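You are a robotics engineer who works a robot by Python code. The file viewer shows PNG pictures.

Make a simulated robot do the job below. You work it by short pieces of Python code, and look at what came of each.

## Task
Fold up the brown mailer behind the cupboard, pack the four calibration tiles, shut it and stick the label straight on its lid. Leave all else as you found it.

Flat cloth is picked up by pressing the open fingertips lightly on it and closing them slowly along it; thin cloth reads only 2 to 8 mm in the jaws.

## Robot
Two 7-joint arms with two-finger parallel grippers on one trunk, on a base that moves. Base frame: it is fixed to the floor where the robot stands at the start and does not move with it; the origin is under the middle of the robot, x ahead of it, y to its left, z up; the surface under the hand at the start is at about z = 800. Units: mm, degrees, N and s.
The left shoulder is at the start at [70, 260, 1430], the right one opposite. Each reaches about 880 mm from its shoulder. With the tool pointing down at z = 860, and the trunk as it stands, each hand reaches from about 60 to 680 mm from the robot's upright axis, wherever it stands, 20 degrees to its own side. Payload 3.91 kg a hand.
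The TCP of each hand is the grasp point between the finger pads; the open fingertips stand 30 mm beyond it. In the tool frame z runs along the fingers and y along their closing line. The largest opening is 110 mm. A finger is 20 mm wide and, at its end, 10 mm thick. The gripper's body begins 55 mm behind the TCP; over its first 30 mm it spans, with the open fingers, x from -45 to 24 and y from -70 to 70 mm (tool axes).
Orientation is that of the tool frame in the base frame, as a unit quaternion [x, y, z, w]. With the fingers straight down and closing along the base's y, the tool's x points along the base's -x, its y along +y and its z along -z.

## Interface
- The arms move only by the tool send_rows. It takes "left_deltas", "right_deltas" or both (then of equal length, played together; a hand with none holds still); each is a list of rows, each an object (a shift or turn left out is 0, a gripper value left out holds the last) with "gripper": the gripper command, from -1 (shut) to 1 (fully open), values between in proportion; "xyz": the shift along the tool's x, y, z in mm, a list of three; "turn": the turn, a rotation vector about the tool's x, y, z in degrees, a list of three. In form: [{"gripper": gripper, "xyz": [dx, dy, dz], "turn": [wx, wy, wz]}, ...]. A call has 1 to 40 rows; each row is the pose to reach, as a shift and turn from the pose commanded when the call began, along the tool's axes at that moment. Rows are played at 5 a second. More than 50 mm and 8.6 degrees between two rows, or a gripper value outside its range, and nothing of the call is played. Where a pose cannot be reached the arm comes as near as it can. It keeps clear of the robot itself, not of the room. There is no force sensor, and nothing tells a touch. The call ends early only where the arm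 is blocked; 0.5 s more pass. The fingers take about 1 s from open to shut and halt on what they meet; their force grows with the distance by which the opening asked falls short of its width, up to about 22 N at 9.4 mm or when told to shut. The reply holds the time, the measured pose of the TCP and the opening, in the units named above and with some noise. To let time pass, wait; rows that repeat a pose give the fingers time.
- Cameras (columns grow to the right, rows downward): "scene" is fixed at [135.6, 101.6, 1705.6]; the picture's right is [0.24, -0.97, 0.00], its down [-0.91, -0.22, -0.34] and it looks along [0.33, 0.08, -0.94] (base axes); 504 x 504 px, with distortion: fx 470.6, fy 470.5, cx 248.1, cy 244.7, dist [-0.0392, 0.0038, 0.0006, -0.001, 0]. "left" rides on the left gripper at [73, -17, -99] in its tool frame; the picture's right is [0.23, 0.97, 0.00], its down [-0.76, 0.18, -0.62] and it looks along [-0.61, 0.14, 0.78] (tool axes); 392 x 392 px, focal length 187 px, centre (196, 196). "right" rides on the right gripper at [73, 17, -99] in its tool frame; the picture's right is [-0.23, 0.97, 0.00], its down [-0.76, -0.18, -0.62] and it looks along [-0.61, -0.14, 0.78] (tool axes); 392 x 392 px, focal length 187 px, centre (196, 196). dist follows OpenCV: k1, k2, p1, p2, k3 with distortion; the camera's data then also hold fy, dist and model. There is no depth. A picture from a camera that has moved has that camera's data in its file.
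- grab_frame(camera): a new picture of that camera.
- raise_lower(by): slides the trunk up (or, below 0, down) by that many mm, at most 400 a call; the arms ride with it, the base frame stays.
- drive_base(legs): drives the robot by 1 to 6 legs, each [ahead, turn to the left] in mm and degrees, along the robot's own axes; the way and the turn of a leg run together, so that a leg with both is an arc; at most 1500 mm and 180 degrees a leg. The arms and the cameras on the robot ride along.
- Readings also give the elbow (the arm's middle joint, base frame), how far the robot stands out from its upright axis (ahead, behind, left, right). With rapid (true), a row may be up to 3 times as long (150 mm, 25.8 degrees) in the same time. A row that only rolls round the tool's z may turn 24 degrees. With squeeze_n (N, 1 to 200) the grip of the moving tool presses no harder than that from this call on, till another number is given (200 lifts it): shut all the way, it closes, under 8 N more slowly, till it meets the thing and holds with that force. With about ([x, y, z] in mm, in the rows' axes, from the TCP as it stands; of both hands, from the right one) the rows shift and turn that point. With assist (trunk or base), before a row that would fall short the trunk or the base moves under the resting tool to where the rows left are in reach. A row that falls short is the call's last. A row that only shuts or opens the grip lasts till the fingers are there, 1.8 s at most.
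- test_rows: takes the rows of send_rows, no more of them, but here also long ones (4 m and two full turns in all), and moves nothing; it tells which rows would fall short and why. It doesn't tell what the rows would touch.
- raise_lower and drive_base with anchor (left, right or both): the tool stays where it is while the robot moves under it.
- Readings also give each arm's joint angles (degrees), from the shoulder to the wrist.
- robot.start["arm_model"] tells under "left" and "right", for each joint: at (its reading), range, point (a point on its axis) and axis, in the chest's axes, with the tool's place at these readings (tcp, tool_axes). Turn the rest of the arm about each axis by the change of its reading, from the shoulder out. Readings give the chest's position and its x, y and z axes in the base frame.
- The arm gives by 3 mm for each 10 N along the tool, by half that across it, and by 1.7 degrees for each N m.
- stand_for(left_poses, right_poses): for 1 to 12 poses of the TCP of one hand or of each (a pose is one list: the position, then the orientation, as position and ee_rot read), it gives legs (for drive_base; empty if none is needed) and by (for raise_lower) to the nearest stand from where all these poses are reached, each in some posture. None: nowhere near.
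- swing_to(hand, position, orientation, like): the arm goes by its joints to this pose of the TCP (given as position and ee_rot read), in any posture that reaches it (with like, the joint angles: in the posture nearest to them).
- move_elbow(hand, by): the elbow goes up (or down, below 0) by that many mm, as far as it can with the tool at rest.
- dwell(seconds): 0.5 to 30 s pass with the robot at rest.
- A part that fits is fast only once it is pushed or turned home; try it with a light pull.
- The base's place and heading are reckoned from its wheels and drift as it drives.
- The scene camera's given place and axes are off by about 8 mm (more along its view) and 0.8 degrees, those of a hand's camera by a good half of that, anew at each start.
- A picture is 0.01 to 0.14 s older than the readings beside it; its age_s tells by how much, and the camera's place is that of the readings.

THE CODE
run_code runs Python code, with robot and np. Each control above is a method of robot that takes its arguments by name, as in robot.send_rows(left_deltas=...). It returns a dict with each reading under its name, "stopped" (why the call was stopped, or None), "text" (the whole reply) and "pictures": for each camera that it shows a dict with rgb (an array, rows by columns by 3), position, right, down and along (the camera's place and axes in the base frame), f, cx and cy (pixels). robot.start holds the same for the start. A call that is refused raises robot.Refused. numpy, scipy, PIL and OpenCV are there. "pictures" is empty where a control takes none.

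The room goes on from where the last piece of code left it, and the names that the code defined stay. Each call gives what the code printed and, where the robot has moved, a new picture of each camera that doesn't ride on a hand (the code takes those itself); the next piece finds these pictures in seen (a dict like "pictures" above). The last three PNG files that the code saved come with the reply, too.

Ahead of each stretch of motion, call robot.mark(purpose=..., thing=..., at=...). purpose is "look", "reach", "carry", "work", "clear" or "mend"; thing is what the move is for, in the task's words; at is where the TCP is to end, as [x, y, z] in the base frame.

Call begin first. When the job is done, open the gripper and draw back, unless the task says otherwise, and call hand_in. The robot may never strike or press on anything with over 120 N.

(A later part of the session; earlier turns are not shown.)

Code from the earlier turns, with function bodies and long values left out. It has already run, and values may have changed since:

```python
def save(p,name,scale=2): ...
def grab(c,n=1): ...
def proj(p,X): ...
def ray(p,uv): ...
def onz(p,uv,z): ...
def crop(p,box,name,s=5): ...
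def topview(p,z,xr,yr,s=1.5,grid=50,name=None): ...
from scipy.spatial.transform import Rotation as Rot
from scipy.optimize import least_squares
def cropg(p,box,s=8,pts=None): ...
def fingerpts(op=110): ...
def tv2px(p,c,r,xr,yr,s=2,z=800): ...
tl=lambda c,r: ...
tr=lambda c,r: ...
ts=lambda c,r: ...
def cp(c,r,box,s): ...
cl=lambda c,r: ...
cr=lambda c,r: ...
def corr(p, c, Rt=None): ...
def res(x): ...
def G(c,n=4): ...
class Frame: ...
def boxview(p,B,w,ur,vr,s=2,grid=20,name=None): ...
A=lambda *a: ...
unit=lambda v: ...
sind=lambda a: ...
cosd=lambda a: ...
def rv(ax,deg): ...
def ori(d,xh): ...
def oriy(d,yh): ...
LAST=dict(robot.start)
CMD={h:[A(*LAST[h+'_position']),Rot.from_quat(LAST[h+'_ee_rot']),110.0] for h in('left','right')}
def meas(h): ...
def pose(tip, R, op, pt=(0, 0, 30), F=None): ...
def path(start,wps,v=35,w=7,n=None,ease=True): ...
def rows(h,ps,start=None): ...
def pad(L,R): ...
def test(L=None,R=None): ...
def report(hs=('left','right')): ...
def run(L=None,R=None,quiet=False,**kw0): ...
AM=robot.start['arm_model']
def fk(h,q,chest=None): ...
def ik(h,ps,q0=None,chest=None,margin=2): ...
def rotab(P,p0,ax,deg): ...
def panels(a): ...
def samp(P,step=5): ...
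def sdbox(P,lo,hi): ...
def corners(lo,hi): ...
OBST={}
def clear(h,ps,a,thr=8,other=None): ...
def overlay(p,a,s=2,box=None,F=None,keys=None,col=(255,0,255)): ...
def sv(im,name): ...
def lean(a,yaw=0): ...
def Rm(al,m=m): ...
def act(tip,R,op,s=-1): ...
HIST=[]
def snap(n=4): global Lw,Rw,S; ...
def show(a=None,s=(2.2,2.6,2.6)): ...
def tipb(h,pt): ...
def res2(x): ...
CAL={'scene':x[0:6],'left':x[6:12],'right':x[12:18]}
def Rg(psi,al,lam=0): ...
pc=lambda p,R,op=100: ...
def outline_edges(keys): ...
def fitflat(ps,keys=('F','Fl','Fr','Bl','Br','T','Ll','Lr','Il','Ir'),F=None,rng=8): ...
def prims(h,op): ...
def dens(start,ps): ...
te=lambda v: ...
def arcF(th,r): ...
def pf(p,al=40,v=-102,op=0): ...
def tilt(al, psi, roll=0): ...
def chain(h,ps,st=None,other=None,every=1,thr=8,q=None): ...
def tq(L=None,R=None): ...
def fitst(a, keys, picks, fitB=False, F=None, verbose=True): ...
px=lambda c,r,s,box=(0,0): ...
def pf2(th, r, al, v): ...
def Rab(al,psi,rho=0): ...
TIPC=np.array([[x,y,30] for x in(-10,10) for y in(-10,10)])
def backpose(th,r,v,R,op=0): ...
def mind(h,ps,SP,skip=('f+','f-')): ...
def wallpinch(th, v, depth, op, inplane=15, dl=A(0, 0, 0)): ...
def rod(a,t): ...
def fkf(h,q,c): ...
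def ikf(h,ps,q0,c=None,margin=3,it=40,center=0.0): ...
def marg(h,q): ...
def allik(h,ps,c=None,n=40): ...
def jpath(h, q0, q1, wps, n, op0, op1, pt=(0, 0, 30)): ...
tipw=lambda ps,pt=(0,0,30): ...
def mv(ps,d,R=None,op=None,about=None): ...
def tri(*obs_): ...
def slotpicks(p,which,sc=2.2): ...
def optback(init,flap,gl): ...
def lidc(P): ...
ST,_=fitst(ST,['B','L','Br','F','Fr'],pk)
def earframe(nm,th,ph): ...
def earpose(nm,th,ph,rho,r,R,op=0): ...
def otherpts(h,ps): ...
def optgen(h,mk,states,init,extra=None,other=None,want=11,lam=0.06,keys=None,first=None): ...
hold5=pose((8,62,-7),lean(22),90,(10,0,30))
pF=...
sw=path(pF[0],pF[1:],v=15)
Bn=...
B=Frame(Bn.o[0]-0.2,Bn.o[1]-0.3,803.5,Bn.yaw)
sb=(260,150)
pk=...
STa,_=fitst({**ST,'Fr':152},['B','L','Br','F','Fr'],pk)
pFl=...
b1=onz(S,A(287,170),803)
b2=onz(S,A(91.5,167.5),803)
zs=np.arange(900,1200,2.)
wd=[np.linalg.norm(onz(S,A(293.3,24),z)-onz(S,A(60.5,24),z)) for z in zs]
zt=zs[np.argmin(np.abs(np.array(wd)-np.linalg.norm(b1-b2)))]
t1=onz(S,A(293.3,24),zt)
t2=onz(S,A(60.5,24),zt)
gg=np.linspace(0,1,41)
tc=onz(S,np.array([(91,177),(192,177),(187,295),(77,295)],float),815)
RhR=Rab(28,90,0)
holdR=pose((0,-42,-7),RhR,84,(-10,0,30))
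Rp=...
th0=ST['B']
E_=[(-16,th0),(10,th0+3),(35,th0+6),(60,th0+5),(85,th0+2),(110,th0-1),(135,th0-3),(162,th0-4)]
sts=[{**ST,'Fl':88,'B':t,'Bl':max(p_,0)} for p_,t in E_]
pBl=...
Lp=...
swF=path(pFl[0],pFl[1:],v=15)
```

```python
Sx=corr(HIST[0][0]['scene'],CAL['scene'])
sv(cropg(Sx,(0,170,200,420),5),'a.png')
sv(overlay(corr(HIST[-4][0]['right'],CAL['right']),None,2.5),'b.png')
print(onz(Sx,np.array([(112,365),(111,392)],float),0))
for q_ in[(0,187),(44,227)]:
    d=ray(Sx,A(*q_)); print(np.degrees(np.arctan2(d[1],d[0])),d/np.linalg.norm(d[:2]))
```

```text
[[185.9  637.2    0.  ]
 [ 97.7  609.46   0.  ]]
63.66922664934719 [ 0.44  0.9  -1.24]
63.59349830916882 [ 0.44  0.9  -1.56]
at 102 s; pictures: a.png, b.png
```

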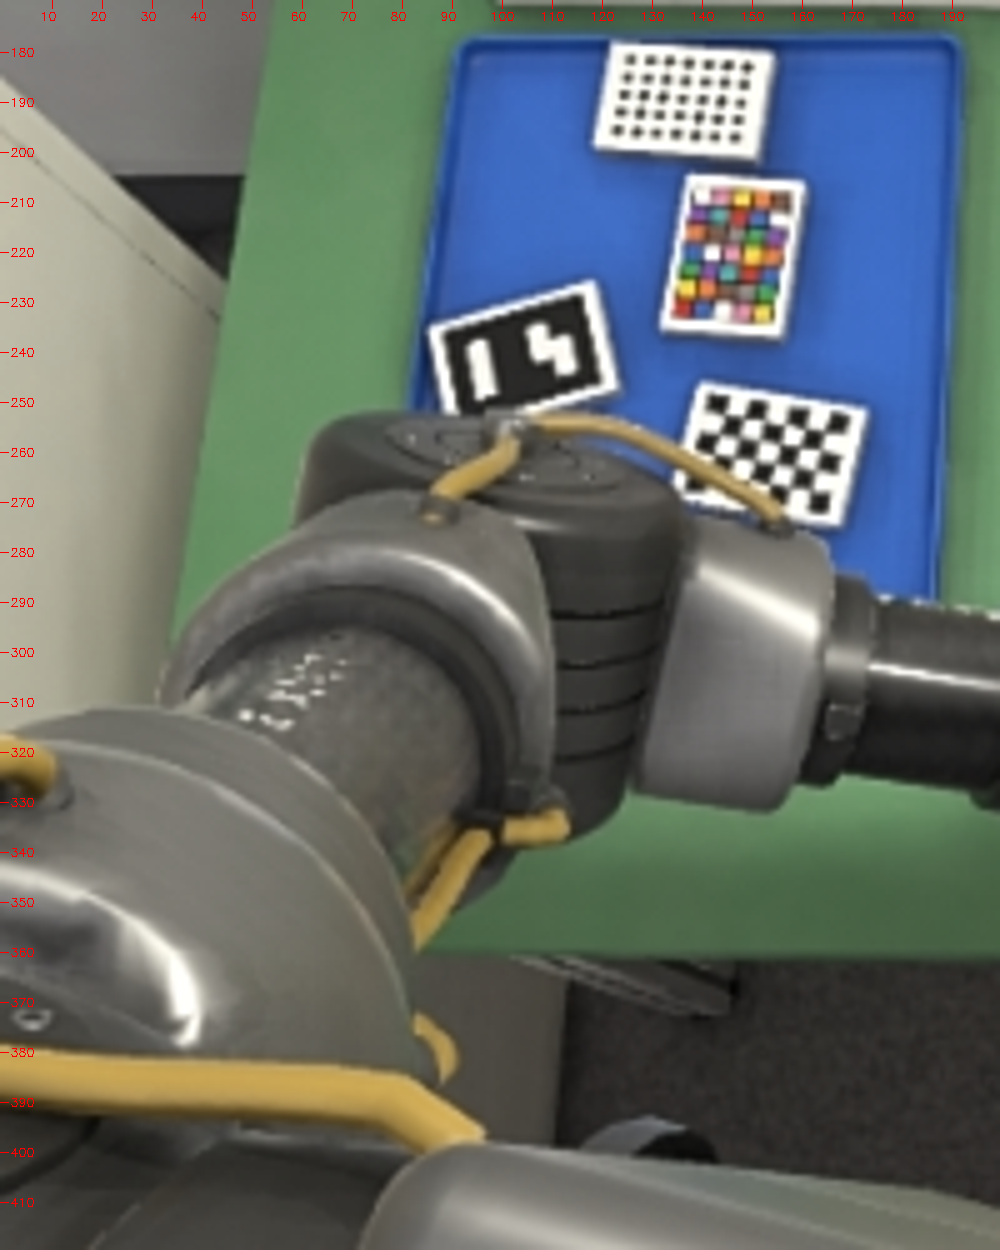

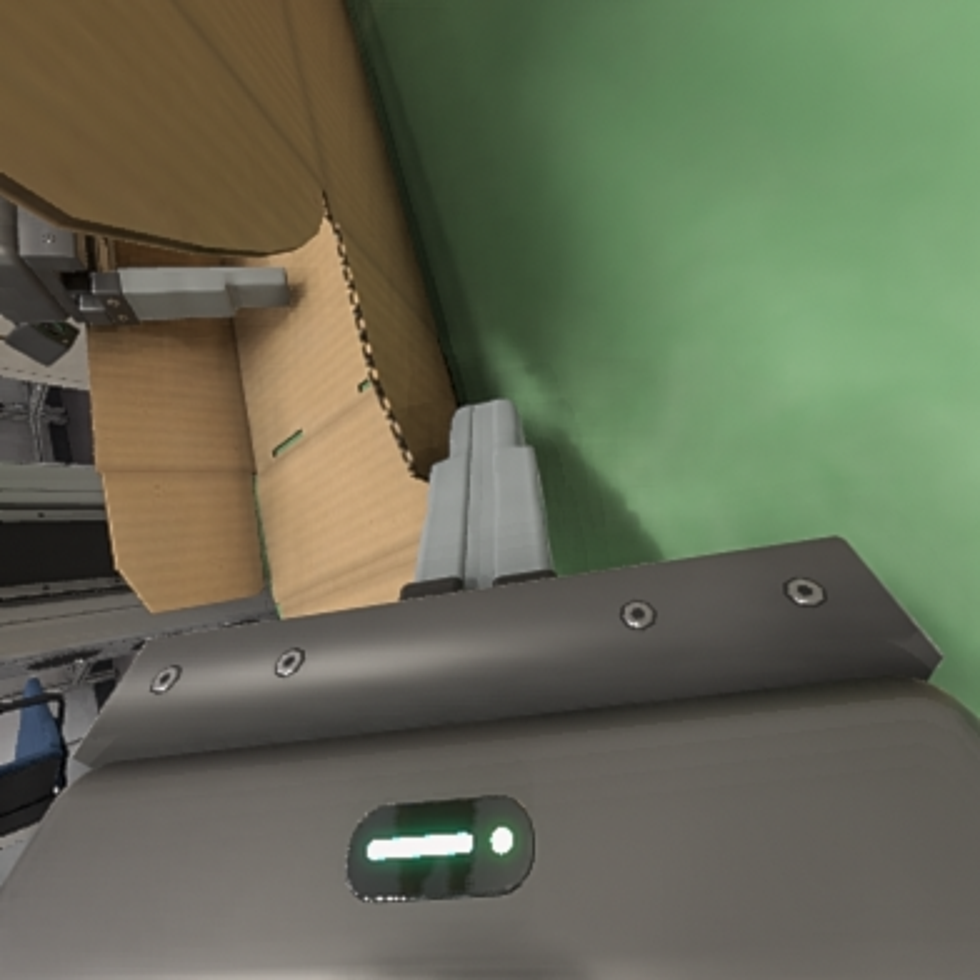

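```python
def cupgap(P): P=np.asarray(P); return (625+0.243*(P[...,0]-186)-P[...,1])*0.972
def swivel(h,ps,q,c=None):
    c=A(*LAST['chest position']) if c is None else c; out=[]
    for q3 in range(30,-131,-15):
        best=None
        for q5 in(-60,0,60):
            q0=np.array(q,float); q0[2]=q3; q0[4]=q5
            def f(z):
                qq=np.r_[z[:2],q3,z[2:]]; p,R,_,_=fkf(h,qq,c); return np.r_[p-ps[0],Rot.from_matrix(ps[1].as_matrix()@R.T).as_rotvec()*200]
            rg=np.delete(np.array(AM[h]['range']),2,0); so=least_squares(f,np.clip(np.delete(q0,2),rg[:,0]+3,rg[:,1]-3),bounds=(rg[:,0]+2,rg[:,1]-2),max_nfev=30)
            if np.linalg.norm(so.fun)<1: best=np.r_[so.x[:2],q3,so.x[2:]]; break
        if best is not None: out.append(best); el=fkf(h,best,c)[2][3]; print('  ',best.round(),el.round(),'gap',round(cupgap(el)-65))
    return out
for nm,ps in[('Fl0',pFl[0]),('Fl7',pFl[-1]),('Bl0',pBl[0]),('Bl7',pBl[-1])]:
    print(nm); swivel('left',ps,[20,30,-60,100,0,-30,90])
print(LAST['left_elbow'],LAST['right_elbow'])
```

```text
Fl0
   [ -8.  33. -15. 118. -67. -40. 101.] [  49.  458. 1036.] gap 65
   [ -3.  42. -30. 119. -54. -37. 104.] [  78.  502. 1067.] gap 29
   [  4.  49. -45. 120. -43. -36. 107.] [ 109.  530. 1095.] gap 10
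   [ 13.  53. -60. 120. -34. -35. 109.] [ 140.  545. 1120.] gap 2
   [ 23.  55. -75. 120. -26. -34. 112.] [ 170.  553. 1142.] gap 1
   [ 34.  56. -90. 120. -19. -34. 114.] [ 199.  556. 1161.] gap 5
   [  44.   55. -105.  120.  -11.  -33.  116.] [ 229.  553. 1180.] gap 15
   [  54.   53. -120.  120.   -3.  -33.  118.] [ 260.  544. 1198.] gap 31
Fl7
   [ 16.  24. -30. 100. -81. -29. 118.] [ 187.  398. 1027.] gap 156
   [ 22.  31. -45. 102. -69. -23. 122.] [ 212.  434. 1055.] gap 127
   [ 30.  36. -60. 103. -58. -19. 126.] [ 240.  458. 1085.] gap 110
   [ 38.  38. -75. 104. -48. -16. 130.] [ 268.  471. 1116.] gap 104
   [ 47.  39. -90. 105. -39. -13. 134.] [ 297.  475. 1147.] gap 107
   [  56.   38. -105.  106.  -29.  -11.  138.] [ 326.  470. 1178.] gap 119
   [  65.   35. -120.  106.  -18.  -10.  142.] [ 355.  456. 1209.] gap 139
Bl0
   [ 36.  18. -15.  43. -81. -21.  97.] [ 305.  370. 1085.] gap 211
   [ 38.  22. -30.  47. -76.  -9. 104.] [ 308.  389. 1095.] gap 193
   [ 41.  26. -45.  51. -69.   2. 112.] [ 312.  407. 1109.] gap 177
   [ 45.  30. -60.  56. -60.  11. 120.] [ 319.  423. 1127.] gap 162
   [ 50.  32. -75.  60. -50.  18. 129.] [ 328.  436. 1147.] gap 152
   [ 55.  34. -90.  63. -38.  23. 139.] [ 339.  443. 1168.] gap 148
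   [  61.   34. -105.   65.  -25.   27.  149.] [ 352.  445. 1190.] gap 150
   [  66.   32. -120.   67.  -12.   29.  159.] [ 367.  439. 1210.] gap 158
Bl7
   [  6. -15.  15.  96. -68. -75.  70.] [137. 168. 997.] gap 367
   [  8.  -3.   0.  96. -70. -66.  89.] [150. 239. 989.] gap 302
   [ 11.   8. -15.  96. -66. -59. 102.] [171. 302. 996.] gap 246
   [ 17.  17. -30.  97. -59. -52. 113.] [ 199.  353. 1016.] gap 202
   [ 24.  24. -45.  98. -53. -47. 122.] [ 231.  391. 1043.] gap 173
   [ 32.  28. -60.  99. -46. -42. 130.] [ 264.  416. 1075.] gap 157
   [ 41.  31. -75. 100. -39. -39. 137.] [ 296.  429. 1108.] gap 151
   [ 50.  32. -90. 100. -32. -36. 144.] [ 328.  432. 1144.] gap 156
   [  60.   30. -105.  101.  -24.  -34.  151.] [ 358.  425. 1180.] gap 170
   [  69.   27. -120.  101.  -16.  -32.  159.] [ 387.  406. 1217.] gap 195
[150.2, 308.9, 990.1] [318.0, -459.8, 1156.3]
at 102 s; pictures: none, as the robot has not moved
```

```python
def pred(h,ps,q=None,every=3):
    q=A(*(LAST[h+'_joint angles'] if q is None else q)); c=A(*LAST['chest position']); o=[]; gmin=1e9; em=0
    for i,p_ in enumerate(ps):
        q,e=ikf(h,p_,q,center=1); el=fkf(h,q,c)[2][3]; gmin=min(gmin,cupgap(el)-65); em=max(em,e)
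        if every and(i%every==0 or i==len(ps)-1): print('  ',i,q.round(),el.round(),round(e,1))
    print('  min cupboard gap',round(gmin),'max err',round(em,1)); return q
pBl2=list(pBl); pBl2[0]=earpose('Bl',ST['B'],-16,60,29,Rab(48,-95,62))
Lw_=[pose((10,70,25),lean(22),60,(10,0,30)),pose((25,140,45),Rab(28,-40,130),10),pose((55,205,42),Rab(40,-75,88),0),pose((92,215,33),Rab(46,-90,68),0),pBl2[0]]
Lp=[CMD['left']]*5+path(CMD['left'],Lw_,v=26)
swB=path(pBl2[0],pBl2[1:],v=15)
print(len(Lp),len(Rp),tq(Lp,Rp),tq(Lp+swB,Rp))
print([(i,clear('left',l,ST,thr=6,other=Rp[min(i,len(Rp)-1)])) for i,l in enumerate(Lp) if i>4 and clear('left',l,ST,thr=6,other=Rp[min(i,len(Rp)-1)])])
pred('left',Lp+swB);
```

```text
20 17 (row 10: the arm would meet the robot's body; short by 18.0 mm and 4.0 degrees; another posture of the arm rea (row 10: the arm would meet the robot's body; short by 18.0 mm and 4.0 degrees; another posture of the arm rea
[(19, ['f+/table 5'])]
   0 [  9.  10. -53. 100.  25. -82.  24.] [143. 302. 989.] 0.0
   3 [  9.  10. -53. 100.  25. -82.  24.] [143. 302. 989.] 0.0
   6 [ 11.  12. -53. 106.  26. -88.  24.] [154. 314. 993.] 0.0
   9 [ -5. -19.   3. 111.  11. -87. -16.] [ 69. 140. 999.] 0.0
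   12 [  12.  -16.   18.   98.   51. -109.  -56.] [ 173.  166. 1007.] 0.0
   15 [  29.  -17.   49.   78.    7. -112.  -26.] [ 263.  171. 1046.] 10.1
   18 [  36.  -11.   48.   56.   10. -109.  -21.] [ 305.  209. 1068.] 0.0
   21 [  35.  -12.   47.   56.   12. -111.  -19.] [ 302.  205. 1066.] 0.0
   24 [  27.  -20.   46.   79.    6. -112.  -20.] [ 249.  151. 1044.] 6.6
   27 [  13.  -20.   20.   97.   46. -109.  -46.] [ 174.  141. 1015.] 0.0
   30 [   8.  -20.    4.  102.   73. -100.  -60.] [ 147.  132. 1010.] 0.0
   33 [  9. -20.  -5.  99.  81. -95. -59.] [ 156.  128. 1014.] 14.7
   35 [ 11. -20.  -7.  96.  81. -93. -57.] [ 167.  127. 1018.] 25.2
  min cupboard gap 230 max err 25.2
at 102 s; pictures: scene
```

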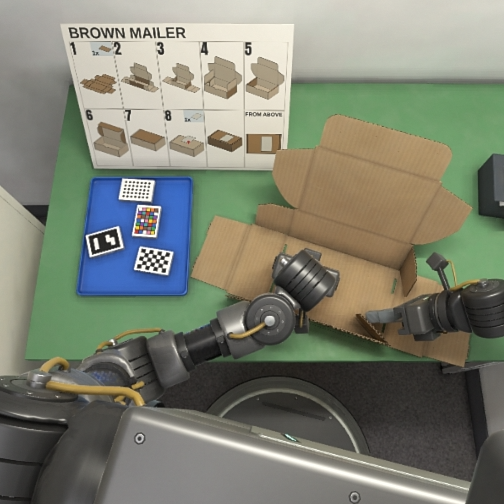

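```python
qL=A(*LAST['left_joint angles']); c=A(*LAST['chest position'])
mid=pose((62,208,40),Rab(44,-85,75),0)
for q3 in(-55,-75):
    qt,e=ikf('left',mid,[45,35,q3,75,-50,5,120]); print(qt.round(),e)
    J_=jpath('left',qL,qt,[tipw(CMD['left']),B.w((8,66,25)),B.w((20,130,48)),tipw(mid)],14,90,0); J_[-1]=mid
    J_=dens(CMD['left'],J_)+path(mid,[pose((94,213,34),Rab(47,-93,65),0),pBl2[0]],v=20)
    print(len(J_),tq(L=J_),tq(L=J_+swB)); pred('left',J_+swB,every=4)
    print([(i,clear('left',l,ST,thr=6,other=Rp[min(i+5,len(Rp)-1)])) for i,l in enumerate(J_) if clear('left',l,ST,thr=6,other=Rp[min(i+5,len(Rp)-1)])])
```

```text
[ 41.  41. -60.  73. -60.  11. 121.] 0.002174727261384433
22 OK OK
   0 [ 12.  15. -62. 103.  30. -80.  29.] [158. 331. 997.] 0.0
   4 [ 11.  30. -66. 114.  20. -60.  44.] [ 146.  425. 1027.] 0.0
   8 [ 19.  44. -52. 107. -33. -27.  94.] [ 179.  507. 1094.] 0.0
   12 [ 29.  44. -50.  92. -52.  -7. 111.] [ 226.  504. 1116.] 0.0
   16 [ 42.  37. -55.  64. -68.  11. 115.] [ 294.  465. 1135.] 0.0
   20 [ 57.  19. -79.  25. -70.  35. 105.] [ 377.  357. 1162.] 0.0
   24 [ 52.  24. -66.  36. -75.  25. 109.] [ 355.  387. 1147.] 0.0
   28 [ 30.  38. -47.  89. -61. -12. 125.] [ 243.  473. 1099.] 0.0
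   32 [ 26.  34. -49. 104. -55. -35. 130.] [ 229.  454. 1076.] 0.0
   36 [ 27.  27. -52. 100. -51. -44. 127.] [ 243.  412. 1059.] 0.0
   37 [ 28.  26. -52.  99. -49. -44. 126.] [ 246.  404. 1057.] 0.0
  min cupboard gap 48 max err 0.0
[(0, ['f+/table 5', 'f+/base 5', 'f-/table 5']), (21, ['f+/table 5'])]
[ 46.  43. -70.  75. -53.  15. 125.] 0.07706283328587607
23 OK OK
   0 [ 12.  15. -62. 103.  30. -80.  29.] [158. 332. 998.] 0.0
   4 [ 12.  32. -69. 113.  22. -57.  46.] [ 150.  433. 1032.] 0.0
   8 [ 22.  47. -59. 107. -27. -23.  94.] [ 188.  518. 1108.] 0.0
   12 [ 31.  46. -58.  95. -43.  -7. 109.] [ 224.  516. 1127.] 0.0
   16 [ 41.  41. -59.  73. -61.  11. 120.] [ 278.  486. 1140.] 0.0
   20 [ 55.  25. -76.  35. -69.  31. 109.] [ 363.  393. 1163.] 0.0
   24 [ 55.  22. -79.  32. -69.  36. 112.] [ 369.  372. 1158.] 0.0
   28 [ 36.  38. -54.  81. -61.  -1. 125.] [ 268.  473. 1117.] 0.0
   32 [ 30.  38. -55. 103. -52. -29. 131.] [ 238.  473. 1096.] 0.0
   36 [ 30.  30. -57. 102. -49. -42. 131.] [ 252.  429. 1074.] 0.0
   38 [ 31.  28. -57.  99. -47. -43. 129.] [ 258.  413. 1069.] 0.0
  min cupboard gap 40 max err 0.0
[(0, ['f+/table 5', 'f+/base 4', 'f-/table 5']), (22, ['f+/table 5'])]
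at 102 s; pictures: scene
```

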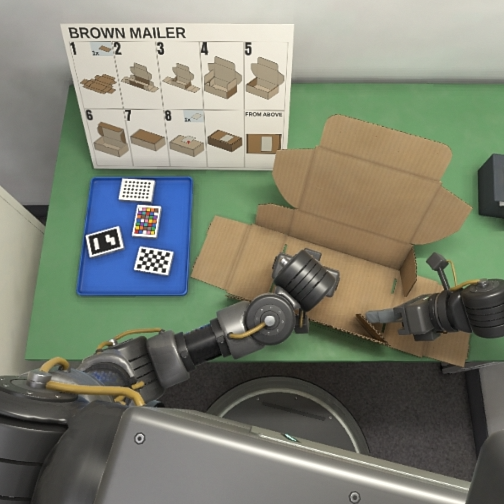

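```python
qt,e=ikf('left',mid,[45,35,-55,75,-50,5,120])
J_=jpath('left',qL,qt,[tipw(CMD['left']),B.w((8,66,25)),B.w((20,130,48)),tipw(mid)],14,90,0); J_[-1]=mid
pBl2[0]=earpose('Bl',ST['B'],-13,60,32,Rab(48,-95,62))
Lp=[CMD['left']]*5+dens(CMD['left'],J_)+path(mid,[pose((94,213,36),Rab(47,-93,65),0),pBl2[0]],v=20)
ok=tq(Lp,Rp); print(ok)
if ok=='OK':
    robot.mark(purpose='reach',thing='brown mailer: right hand holds the base, left goes behind the back left ear',at=[float(a) for a in pBl2[0][0]])
    run(Lp,Rp); print(LAST['left_elbow'],cupgap(A(*LAST['left_elbow']))); snap(); Bn=fitflat([S],keys=('Il','Ir'),rng=8); show(ST)
```

```text
OK
left pos [543.2 199.1 841.1] err(box) [-0.93  0.71  0.65] roterr [ 0.04  0.13 -0.07] open 0.0 q [55.6, 19.4, -75.9, 27.4, -69.9, 32.0, 106.8]
right pos [410.2 -31.2 833.8] err(box) [1.38 2.53 6.12] roterr [ 0.51 -0.1  -0.03] open 83.7 q [61.1, 21.1, -110.3, 94.9, -31.4, -19.2, -116.5]
t 108.1 chest [-1.0, 0.9, 1358.0] base [0.4, 0.5, -0.1]
[375.9, 357.0, 1160.4] 305.34962040000005
fit 65 [412.22  15.06 803.5 ] -4.89 rms 0.18 mean -0.12
at 108 s; pictures: scene, s.png, l.png, r.png
```

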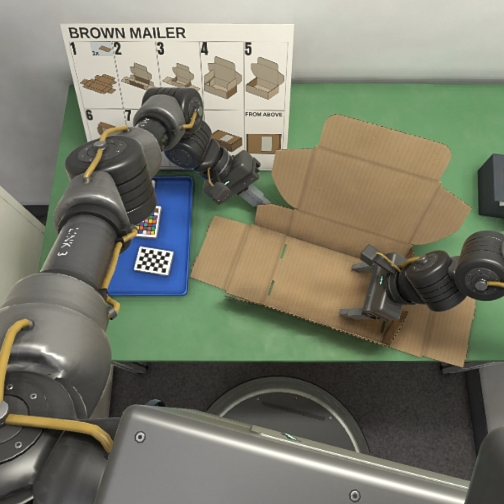

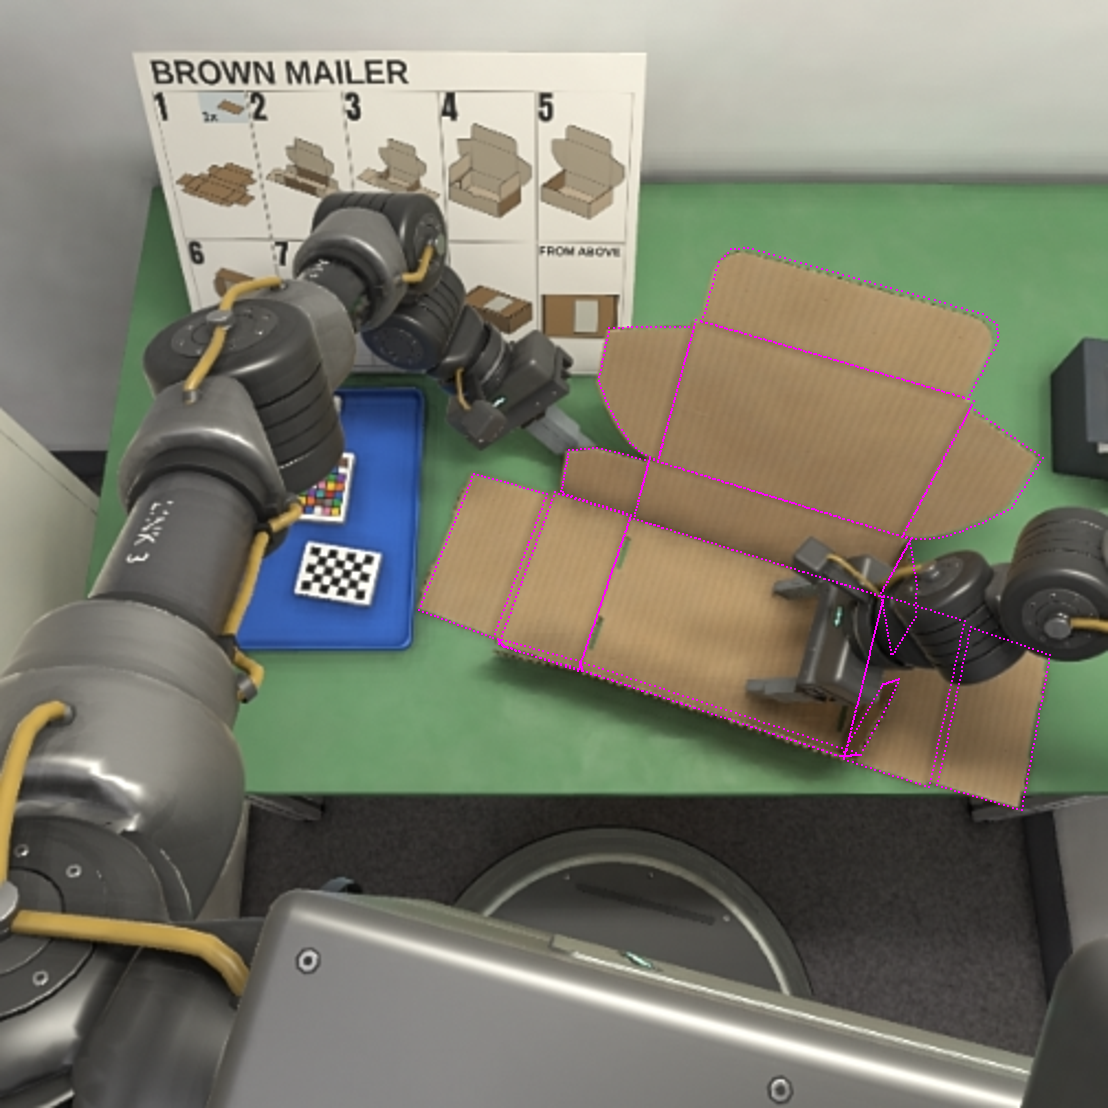

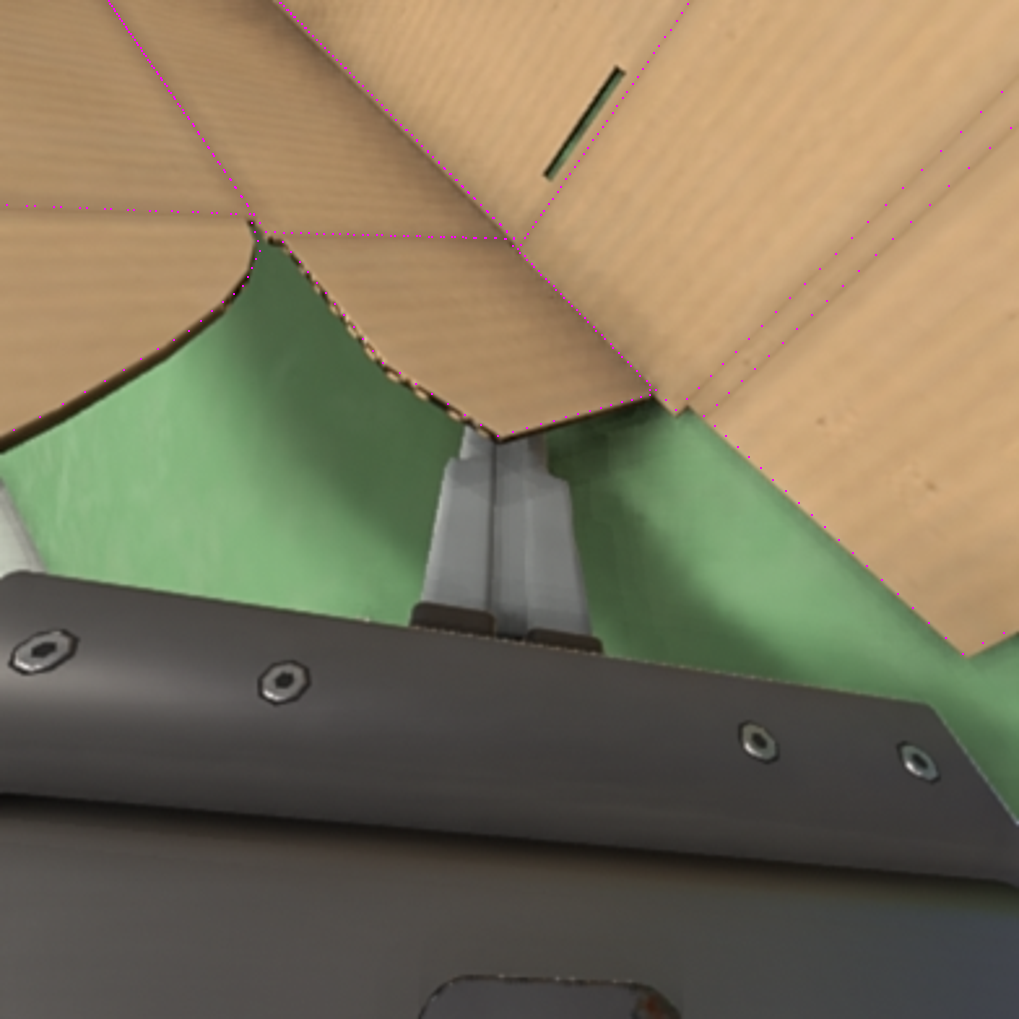

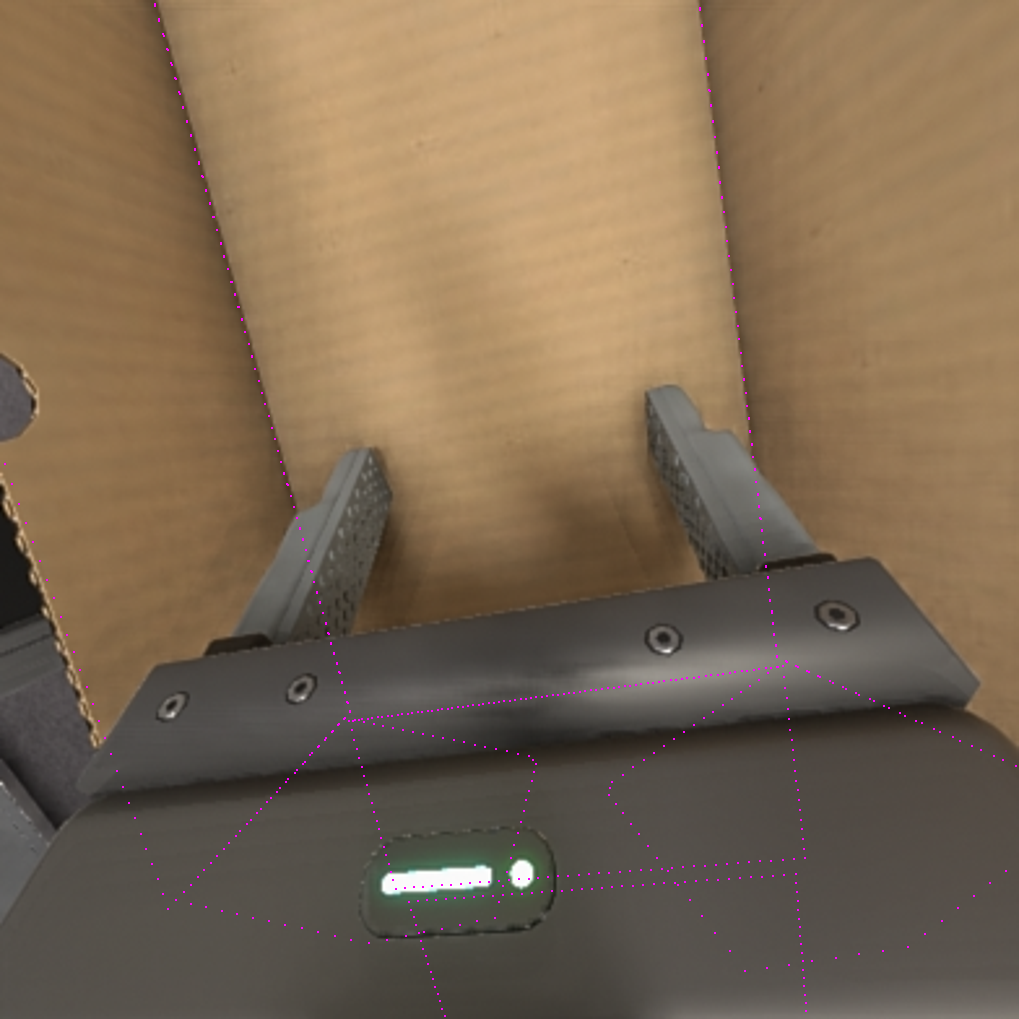

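```python
snap()
print(ST)
report()
import inspect
show(ST)
```

```text
{'F': 82, 'Fr': 76, 'B': np.float64(65.59255553613369), 'Lr': 3, 'L': np.float64(-0.4561069359929099), 'Br': np.float64(77.7990028465321), 'Fl': -2}
left pos [543.2 199.1 841.1] err(box) [-0.93  0.71  0.65] roterr [ 0.04  0.13 -0.07] open 0.0 q [55.6, 19.4, -75.9, 27.4, -69.9, 32.0, 106.8]
right pos [410.2 -31.2 833.8] err(box) [1.38 2.53 6.12] roterr [ 0.51 -0.1  -0.03] open 83.7 q [61.1, 21.1, -110.3, 94.9, -31.4, -19.2, -116.5]
t 108.1 chest [-1.0, 0.9, 1358.0] base [0.4, 0.5, -0.1]
at 108 s; pictures: s.png, l.png, r.png
```

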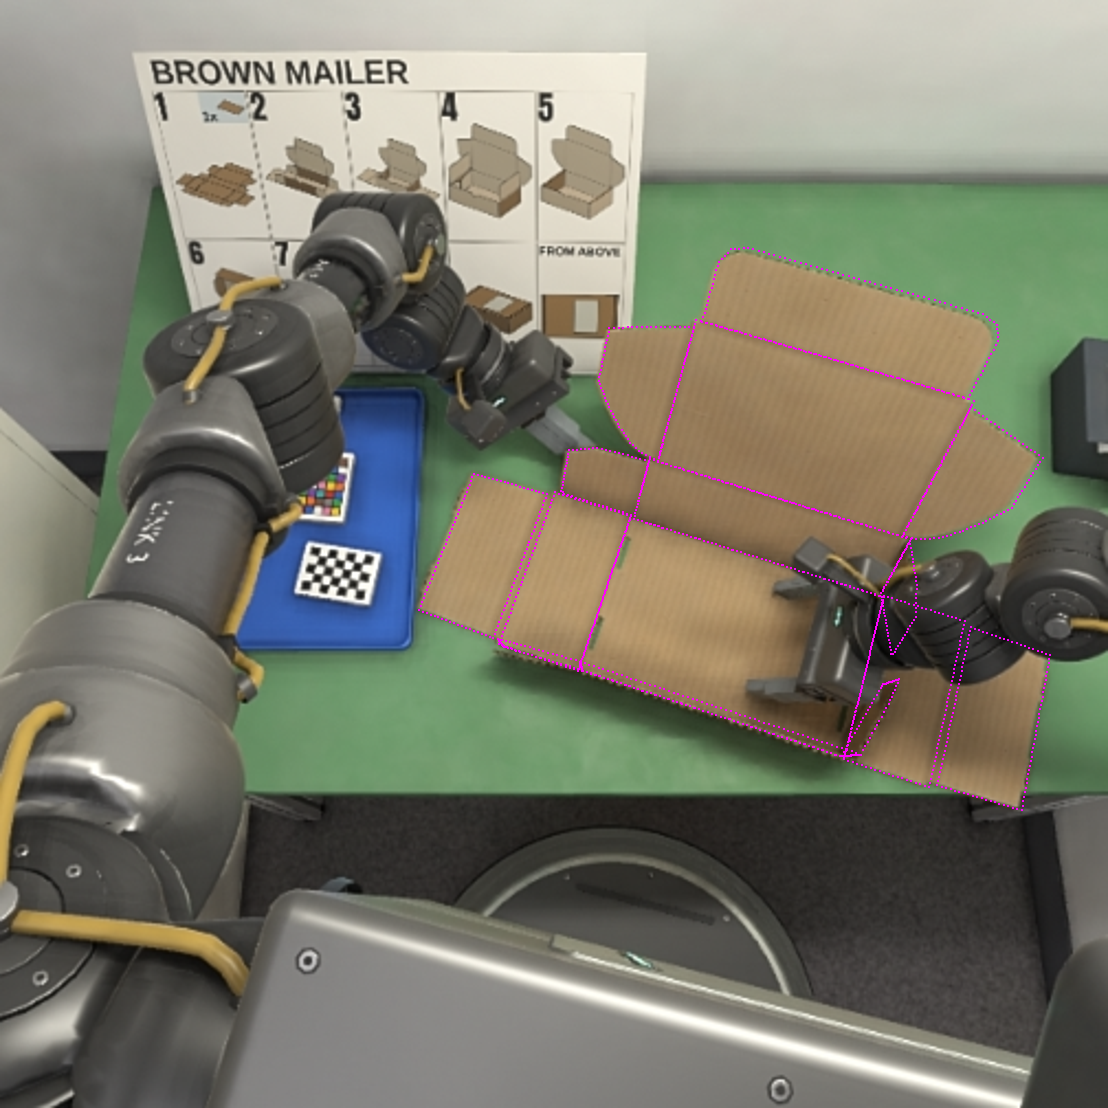

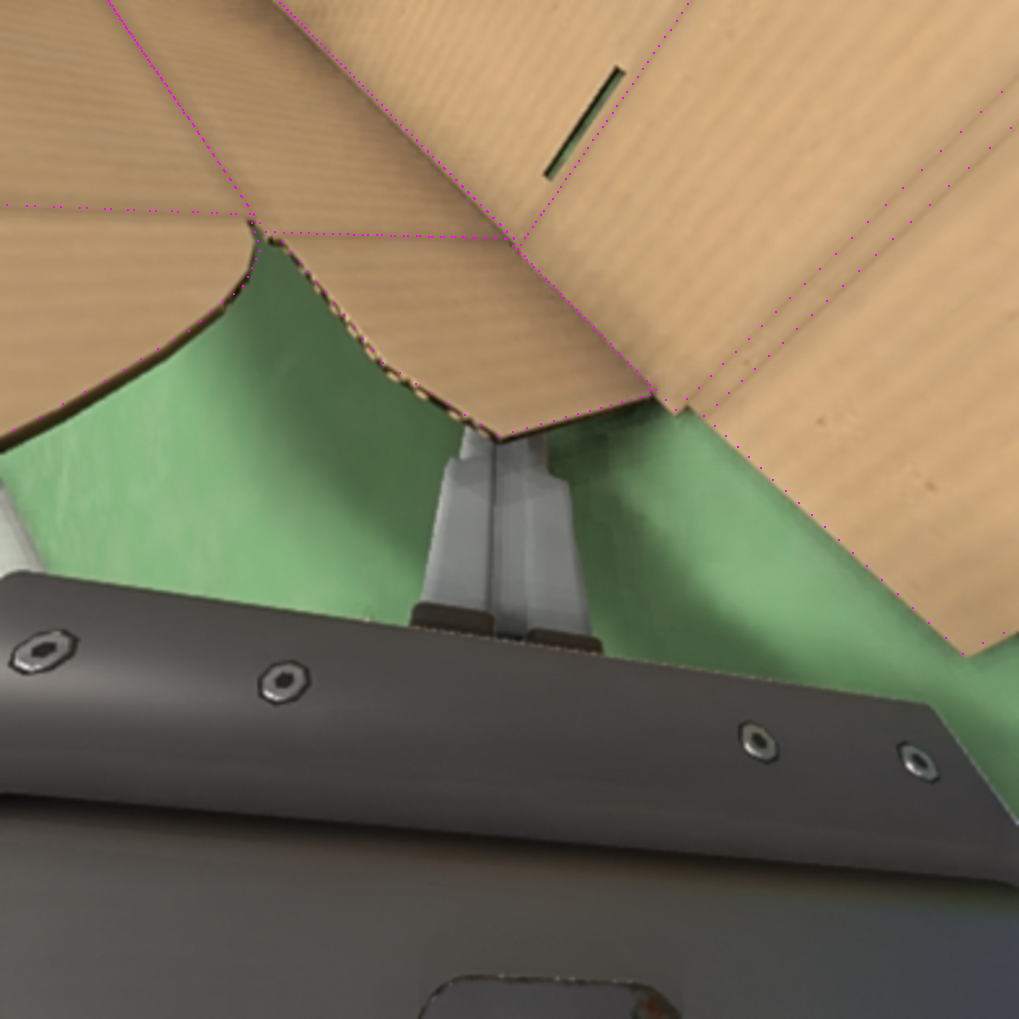

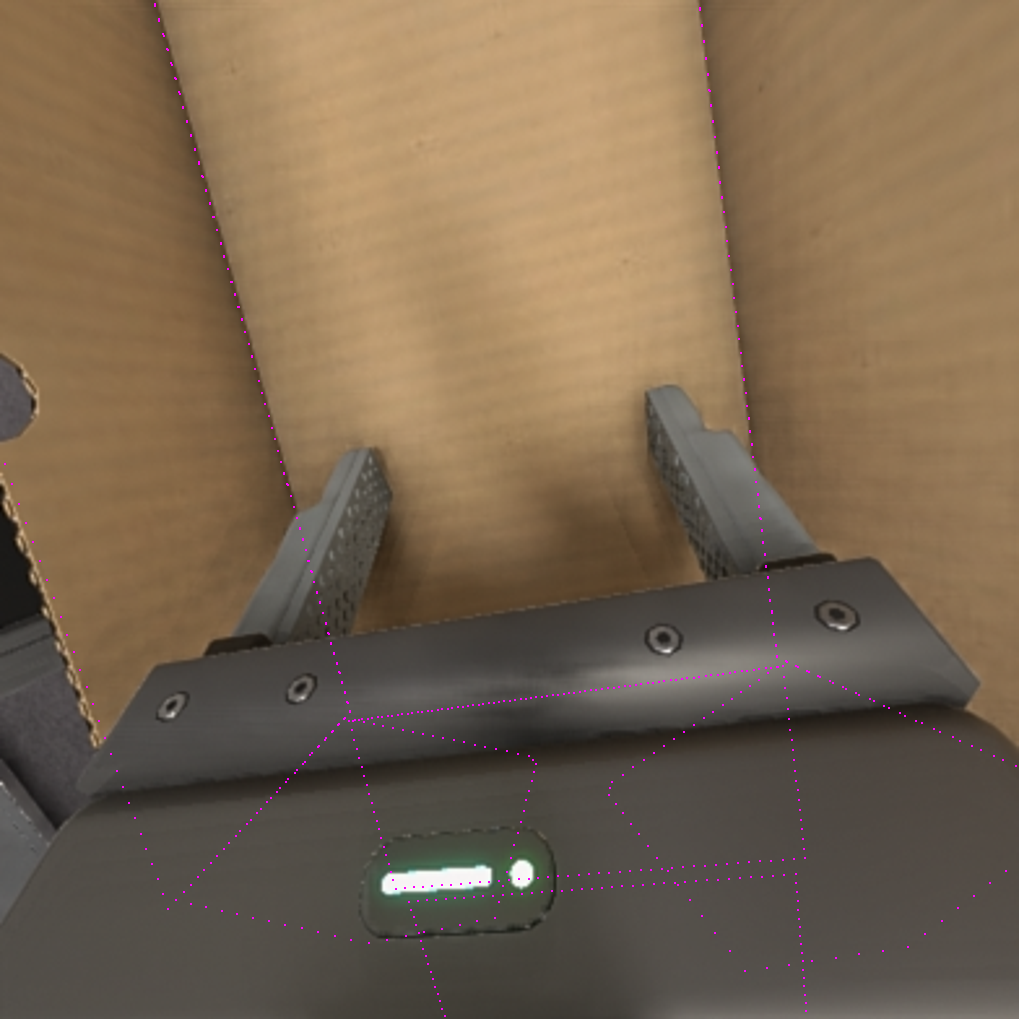

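```python
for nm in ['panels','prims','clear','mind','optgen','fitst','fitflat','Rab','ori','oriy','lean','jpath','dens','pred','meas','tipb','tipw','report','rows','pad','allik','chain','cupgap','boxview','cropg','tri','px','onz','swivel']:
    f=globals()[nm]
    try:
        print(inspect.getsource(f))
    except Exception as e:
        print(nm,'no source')
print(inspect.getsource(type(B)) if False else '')
print('TIPC',TIPC); print('OBST',OBST)
for p in pBl2:
    print(np.round(B.b(tipw(p)),1), np.round((B.R.inv()*p[1]).as_matrix()[:,2],2), np.round((B.R.inv()*p[1]).as_matrix()[:,0],2),p[2])
```

```text
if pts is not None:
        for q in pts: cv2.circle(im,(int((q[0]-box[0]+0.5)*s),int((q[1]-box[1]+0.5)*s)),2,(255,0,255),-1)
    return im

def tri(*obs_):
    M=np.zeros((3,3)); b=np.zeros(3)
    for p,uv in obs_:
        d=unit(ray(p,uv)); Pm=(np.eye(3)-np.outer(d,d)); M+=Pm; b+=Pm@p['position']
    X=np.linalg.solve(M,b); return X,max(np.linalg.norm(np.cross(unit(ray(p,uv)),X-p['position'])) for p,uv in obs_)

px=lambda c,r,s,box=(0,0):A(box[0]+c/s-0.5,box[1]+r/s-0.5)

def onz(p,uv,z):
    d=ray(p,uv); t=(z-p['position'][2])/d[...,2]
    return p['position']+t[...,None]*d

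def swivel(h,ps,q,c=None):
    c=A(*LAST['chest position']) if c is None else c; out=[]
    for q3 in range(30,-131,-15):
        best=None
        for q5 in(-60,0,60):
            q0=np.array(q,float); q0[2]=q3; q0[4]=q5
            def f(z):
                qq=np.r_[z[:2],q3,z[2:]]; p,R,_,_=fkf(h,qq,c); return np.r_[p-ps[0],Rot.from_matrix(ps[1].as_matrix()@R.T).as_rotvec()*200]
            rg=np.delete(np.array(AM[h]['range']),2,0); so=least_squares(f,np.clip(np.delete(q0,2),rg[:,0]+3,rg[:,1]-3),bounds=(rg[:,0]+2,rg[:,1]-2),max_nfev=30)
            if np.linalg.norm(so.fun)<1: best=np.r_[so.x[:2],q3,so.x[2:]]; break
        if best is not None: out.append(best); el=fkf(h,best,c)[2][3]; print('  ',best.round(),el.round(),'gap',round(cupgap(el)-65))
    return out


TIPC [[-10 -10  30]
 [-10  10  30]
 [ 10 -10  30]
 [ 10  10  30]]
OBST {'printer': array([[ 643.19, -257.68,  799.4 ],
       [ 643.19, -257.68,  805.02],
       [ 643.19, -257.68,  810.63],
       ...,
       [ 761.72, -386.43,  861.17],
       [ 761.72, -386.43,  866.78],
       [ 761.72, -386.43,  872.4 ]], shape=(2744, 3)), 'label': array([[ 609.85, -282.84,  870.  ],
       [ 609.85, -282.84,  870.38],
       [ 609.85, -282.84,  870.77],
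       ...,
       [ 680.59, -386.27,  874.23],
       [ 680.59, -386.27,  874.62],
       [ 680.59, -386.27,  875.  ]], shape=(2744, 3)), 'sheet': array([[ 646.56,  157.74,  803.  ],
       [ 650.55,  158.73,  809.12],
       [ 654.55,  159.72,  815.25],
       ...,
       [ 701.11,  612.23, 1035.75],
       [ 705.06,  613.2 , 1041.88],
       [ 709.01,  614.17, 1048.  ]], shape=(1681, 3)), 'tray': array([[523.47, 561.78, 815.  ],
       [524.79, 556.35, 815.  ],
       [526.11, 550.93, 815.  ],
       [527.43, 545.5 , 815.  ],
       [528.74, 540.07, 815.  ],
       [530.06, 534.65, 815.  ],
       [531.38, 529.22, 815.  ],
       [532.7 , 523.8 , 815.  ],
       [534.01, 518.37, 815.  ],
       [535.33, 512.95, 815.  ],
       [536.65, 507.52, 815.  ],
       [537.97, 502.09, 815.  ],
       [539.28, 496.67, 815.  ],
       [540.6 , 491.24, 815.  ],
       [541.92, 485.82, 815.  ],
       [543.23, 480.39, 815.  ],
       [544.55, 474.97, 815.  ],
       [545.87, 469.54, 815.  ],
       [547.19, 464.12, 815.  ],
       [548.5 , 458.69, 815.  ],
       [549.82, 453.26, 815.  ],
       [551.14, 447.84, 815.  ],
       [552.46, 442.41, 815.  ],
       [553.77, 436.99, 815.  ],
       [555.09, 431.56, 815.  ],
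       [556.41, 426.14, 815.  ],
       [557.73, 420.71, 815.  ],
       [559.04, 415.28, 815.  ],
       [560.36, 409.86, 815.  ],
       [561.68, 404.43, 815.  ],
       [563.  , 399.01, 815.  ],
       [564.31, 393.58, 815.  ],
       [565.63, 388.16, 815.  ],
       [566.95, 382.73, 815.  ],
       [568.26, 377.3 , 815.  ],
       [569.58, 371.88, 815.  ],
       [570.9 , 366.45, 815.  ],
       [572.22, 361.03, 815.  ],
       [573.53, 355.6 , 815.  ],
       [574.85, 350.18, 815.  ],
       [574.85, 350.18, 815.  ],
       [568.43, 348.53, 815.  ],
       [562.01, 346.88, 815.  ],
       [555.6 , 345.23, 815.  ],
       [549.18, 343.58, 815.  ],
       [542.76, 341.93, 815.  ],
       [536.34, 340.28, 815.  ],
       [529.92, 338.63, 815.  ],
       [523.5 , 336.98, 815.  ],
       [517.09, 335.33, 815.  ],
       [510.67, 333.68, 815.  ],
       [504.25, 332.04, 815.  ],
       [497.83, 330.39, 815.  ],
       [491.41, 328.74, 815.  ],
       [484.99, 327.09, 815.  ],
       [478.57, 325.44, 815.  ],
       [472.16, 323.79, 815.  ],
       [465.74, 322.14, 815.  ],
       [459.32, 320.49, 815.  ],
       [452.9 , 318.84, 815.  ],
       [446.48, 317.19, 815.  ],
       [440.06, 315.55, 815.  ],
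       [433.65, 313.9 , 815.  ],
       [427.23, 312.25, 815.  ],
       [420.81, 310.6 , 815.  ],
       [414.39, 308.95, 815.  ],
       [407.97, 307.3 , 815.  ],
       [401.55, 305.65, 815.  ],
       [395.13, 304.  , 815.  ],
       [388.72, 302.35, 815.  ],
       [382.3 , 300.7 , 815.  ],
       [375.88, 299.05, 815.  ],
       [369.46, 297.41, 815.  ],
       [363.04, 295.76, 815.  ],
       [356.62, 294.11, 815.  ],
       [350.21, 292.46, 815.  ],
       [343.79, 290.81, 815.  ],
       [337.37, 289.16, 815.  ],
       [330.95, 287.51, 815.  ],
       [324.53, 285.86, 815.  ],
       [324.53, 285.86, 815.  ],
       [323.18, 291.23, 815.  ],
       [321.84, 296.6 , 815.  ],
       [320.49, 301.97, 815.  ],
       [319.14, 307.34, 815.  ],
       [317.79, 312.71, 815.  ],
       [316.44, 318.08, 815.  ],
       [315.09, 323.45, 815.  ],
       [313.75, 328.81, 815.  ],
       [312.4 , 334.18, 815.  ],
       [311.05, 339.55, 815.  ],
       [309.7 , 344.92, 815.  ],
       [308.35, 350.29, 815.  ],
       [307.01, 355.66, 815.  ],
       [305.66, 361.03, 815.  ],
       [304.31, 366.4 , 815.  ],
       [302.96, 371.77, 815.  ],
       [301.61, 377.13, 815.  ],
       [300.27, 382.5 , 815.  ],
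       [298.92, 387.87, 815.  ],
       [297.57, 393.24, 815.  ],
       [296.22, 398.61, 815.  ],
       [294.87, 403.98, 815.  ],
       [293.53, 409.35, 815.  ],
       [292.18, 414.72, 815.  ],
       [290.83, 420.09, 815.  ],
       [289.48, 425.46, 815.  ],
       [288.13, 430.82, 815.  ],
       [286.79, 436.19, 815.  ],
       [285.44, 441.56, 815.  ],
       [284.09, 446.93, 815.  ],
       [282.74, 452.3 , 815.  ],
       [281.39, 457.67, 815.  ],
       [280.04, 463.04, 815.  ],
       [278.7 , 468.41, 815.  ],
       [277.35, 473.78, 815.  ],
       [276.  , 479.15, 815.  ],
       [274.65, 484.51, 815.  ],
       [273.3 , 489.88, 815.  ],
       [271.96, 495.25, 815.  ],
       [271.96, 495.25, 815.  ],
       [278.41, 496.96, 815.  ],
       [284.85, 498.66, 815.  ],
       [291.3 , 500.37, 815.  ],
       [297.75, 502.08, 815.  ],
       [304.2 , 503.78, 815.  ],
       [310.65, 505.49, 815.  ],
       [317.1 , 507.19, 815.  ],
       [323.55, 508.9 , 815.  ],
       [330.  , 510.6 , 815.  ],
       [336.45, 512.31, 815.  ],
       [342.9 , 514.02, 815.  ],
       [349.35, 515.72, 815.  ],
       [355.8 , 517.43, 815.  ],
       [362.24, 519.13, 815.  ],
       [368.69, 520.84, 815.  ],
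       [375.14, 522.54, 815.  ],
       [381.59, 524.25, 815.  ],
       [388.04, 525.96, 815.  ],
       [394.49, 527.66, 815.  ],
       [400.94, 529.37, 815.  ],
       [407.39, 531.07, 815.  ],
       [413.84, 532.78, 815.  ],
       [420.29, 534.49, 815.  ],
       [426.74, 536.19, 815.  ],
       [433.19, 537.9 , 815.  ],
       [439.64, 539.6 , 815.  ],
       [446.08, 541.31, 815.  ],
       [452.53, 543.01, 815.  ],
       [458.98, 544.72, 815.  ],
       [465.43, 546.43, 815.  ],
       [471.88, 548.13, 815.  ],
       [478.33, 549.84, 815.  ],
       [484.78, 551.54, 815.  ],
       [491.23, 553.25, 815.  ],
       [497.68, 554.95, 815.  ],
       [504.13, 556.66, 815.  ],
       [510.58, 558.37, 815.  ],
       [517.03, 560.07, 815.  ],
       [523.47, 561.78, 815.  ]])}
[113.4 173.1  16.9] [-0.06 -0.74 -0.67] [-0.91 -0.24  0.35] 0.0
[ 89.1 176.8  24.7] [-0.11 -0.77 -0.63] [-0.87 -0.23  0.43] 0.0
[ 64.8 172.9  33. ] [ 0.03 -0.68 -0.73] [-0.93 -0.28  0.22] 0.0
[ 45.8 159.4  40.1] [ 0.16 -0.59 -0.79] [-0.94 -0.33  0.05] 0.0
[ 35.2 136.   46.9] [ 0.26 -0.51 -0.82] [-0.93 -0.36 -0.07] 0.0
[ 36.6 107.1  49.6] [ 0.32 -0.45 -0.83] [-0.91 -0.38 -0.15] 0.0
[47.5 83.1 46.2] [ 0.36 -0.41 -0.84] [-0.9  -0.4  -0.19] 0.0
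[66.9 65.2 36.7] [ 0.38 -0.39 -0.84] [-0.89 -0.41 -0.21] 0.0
at 108 s; pictures: none, as the robot has not moved
```

```python
swB=path(CMD['left'],pBl2[1:],v=15)
print(len(swB),tq(swB))
robot.mark(purpose='work',thing='brown mailer: back-left ear',at=[float(x) for x in swB[-1][0]])
ok=run(swB)
snap(); 
a=dict(ST); a['Bl']=160
show(a)
```

```text
16 OK
left pos [472.5  85.7 866.2] err(box) [-1.87  0.07  0.93] roterr [ 0.17  0.18 -0.06] open 0.0 q [33.2, 29.0, -62.3, 99.4, -45.0, -42.1, 131.2]
right pos [410.2 -31.1 833.8] err(box) [1.37 2.63 6.12] roterr [ 0.43 -0.02 -0.01] open 83.7 q [61.0, 21.1, -110.4, 94.7, -31.3, -19.2, -116.6]
t 111.6 chest [-0.1, 0.4, 1360.5] base [0.4, 0.5, -0.1]
at 112 s; pictures: scene, s.png, l.png, r.png
```

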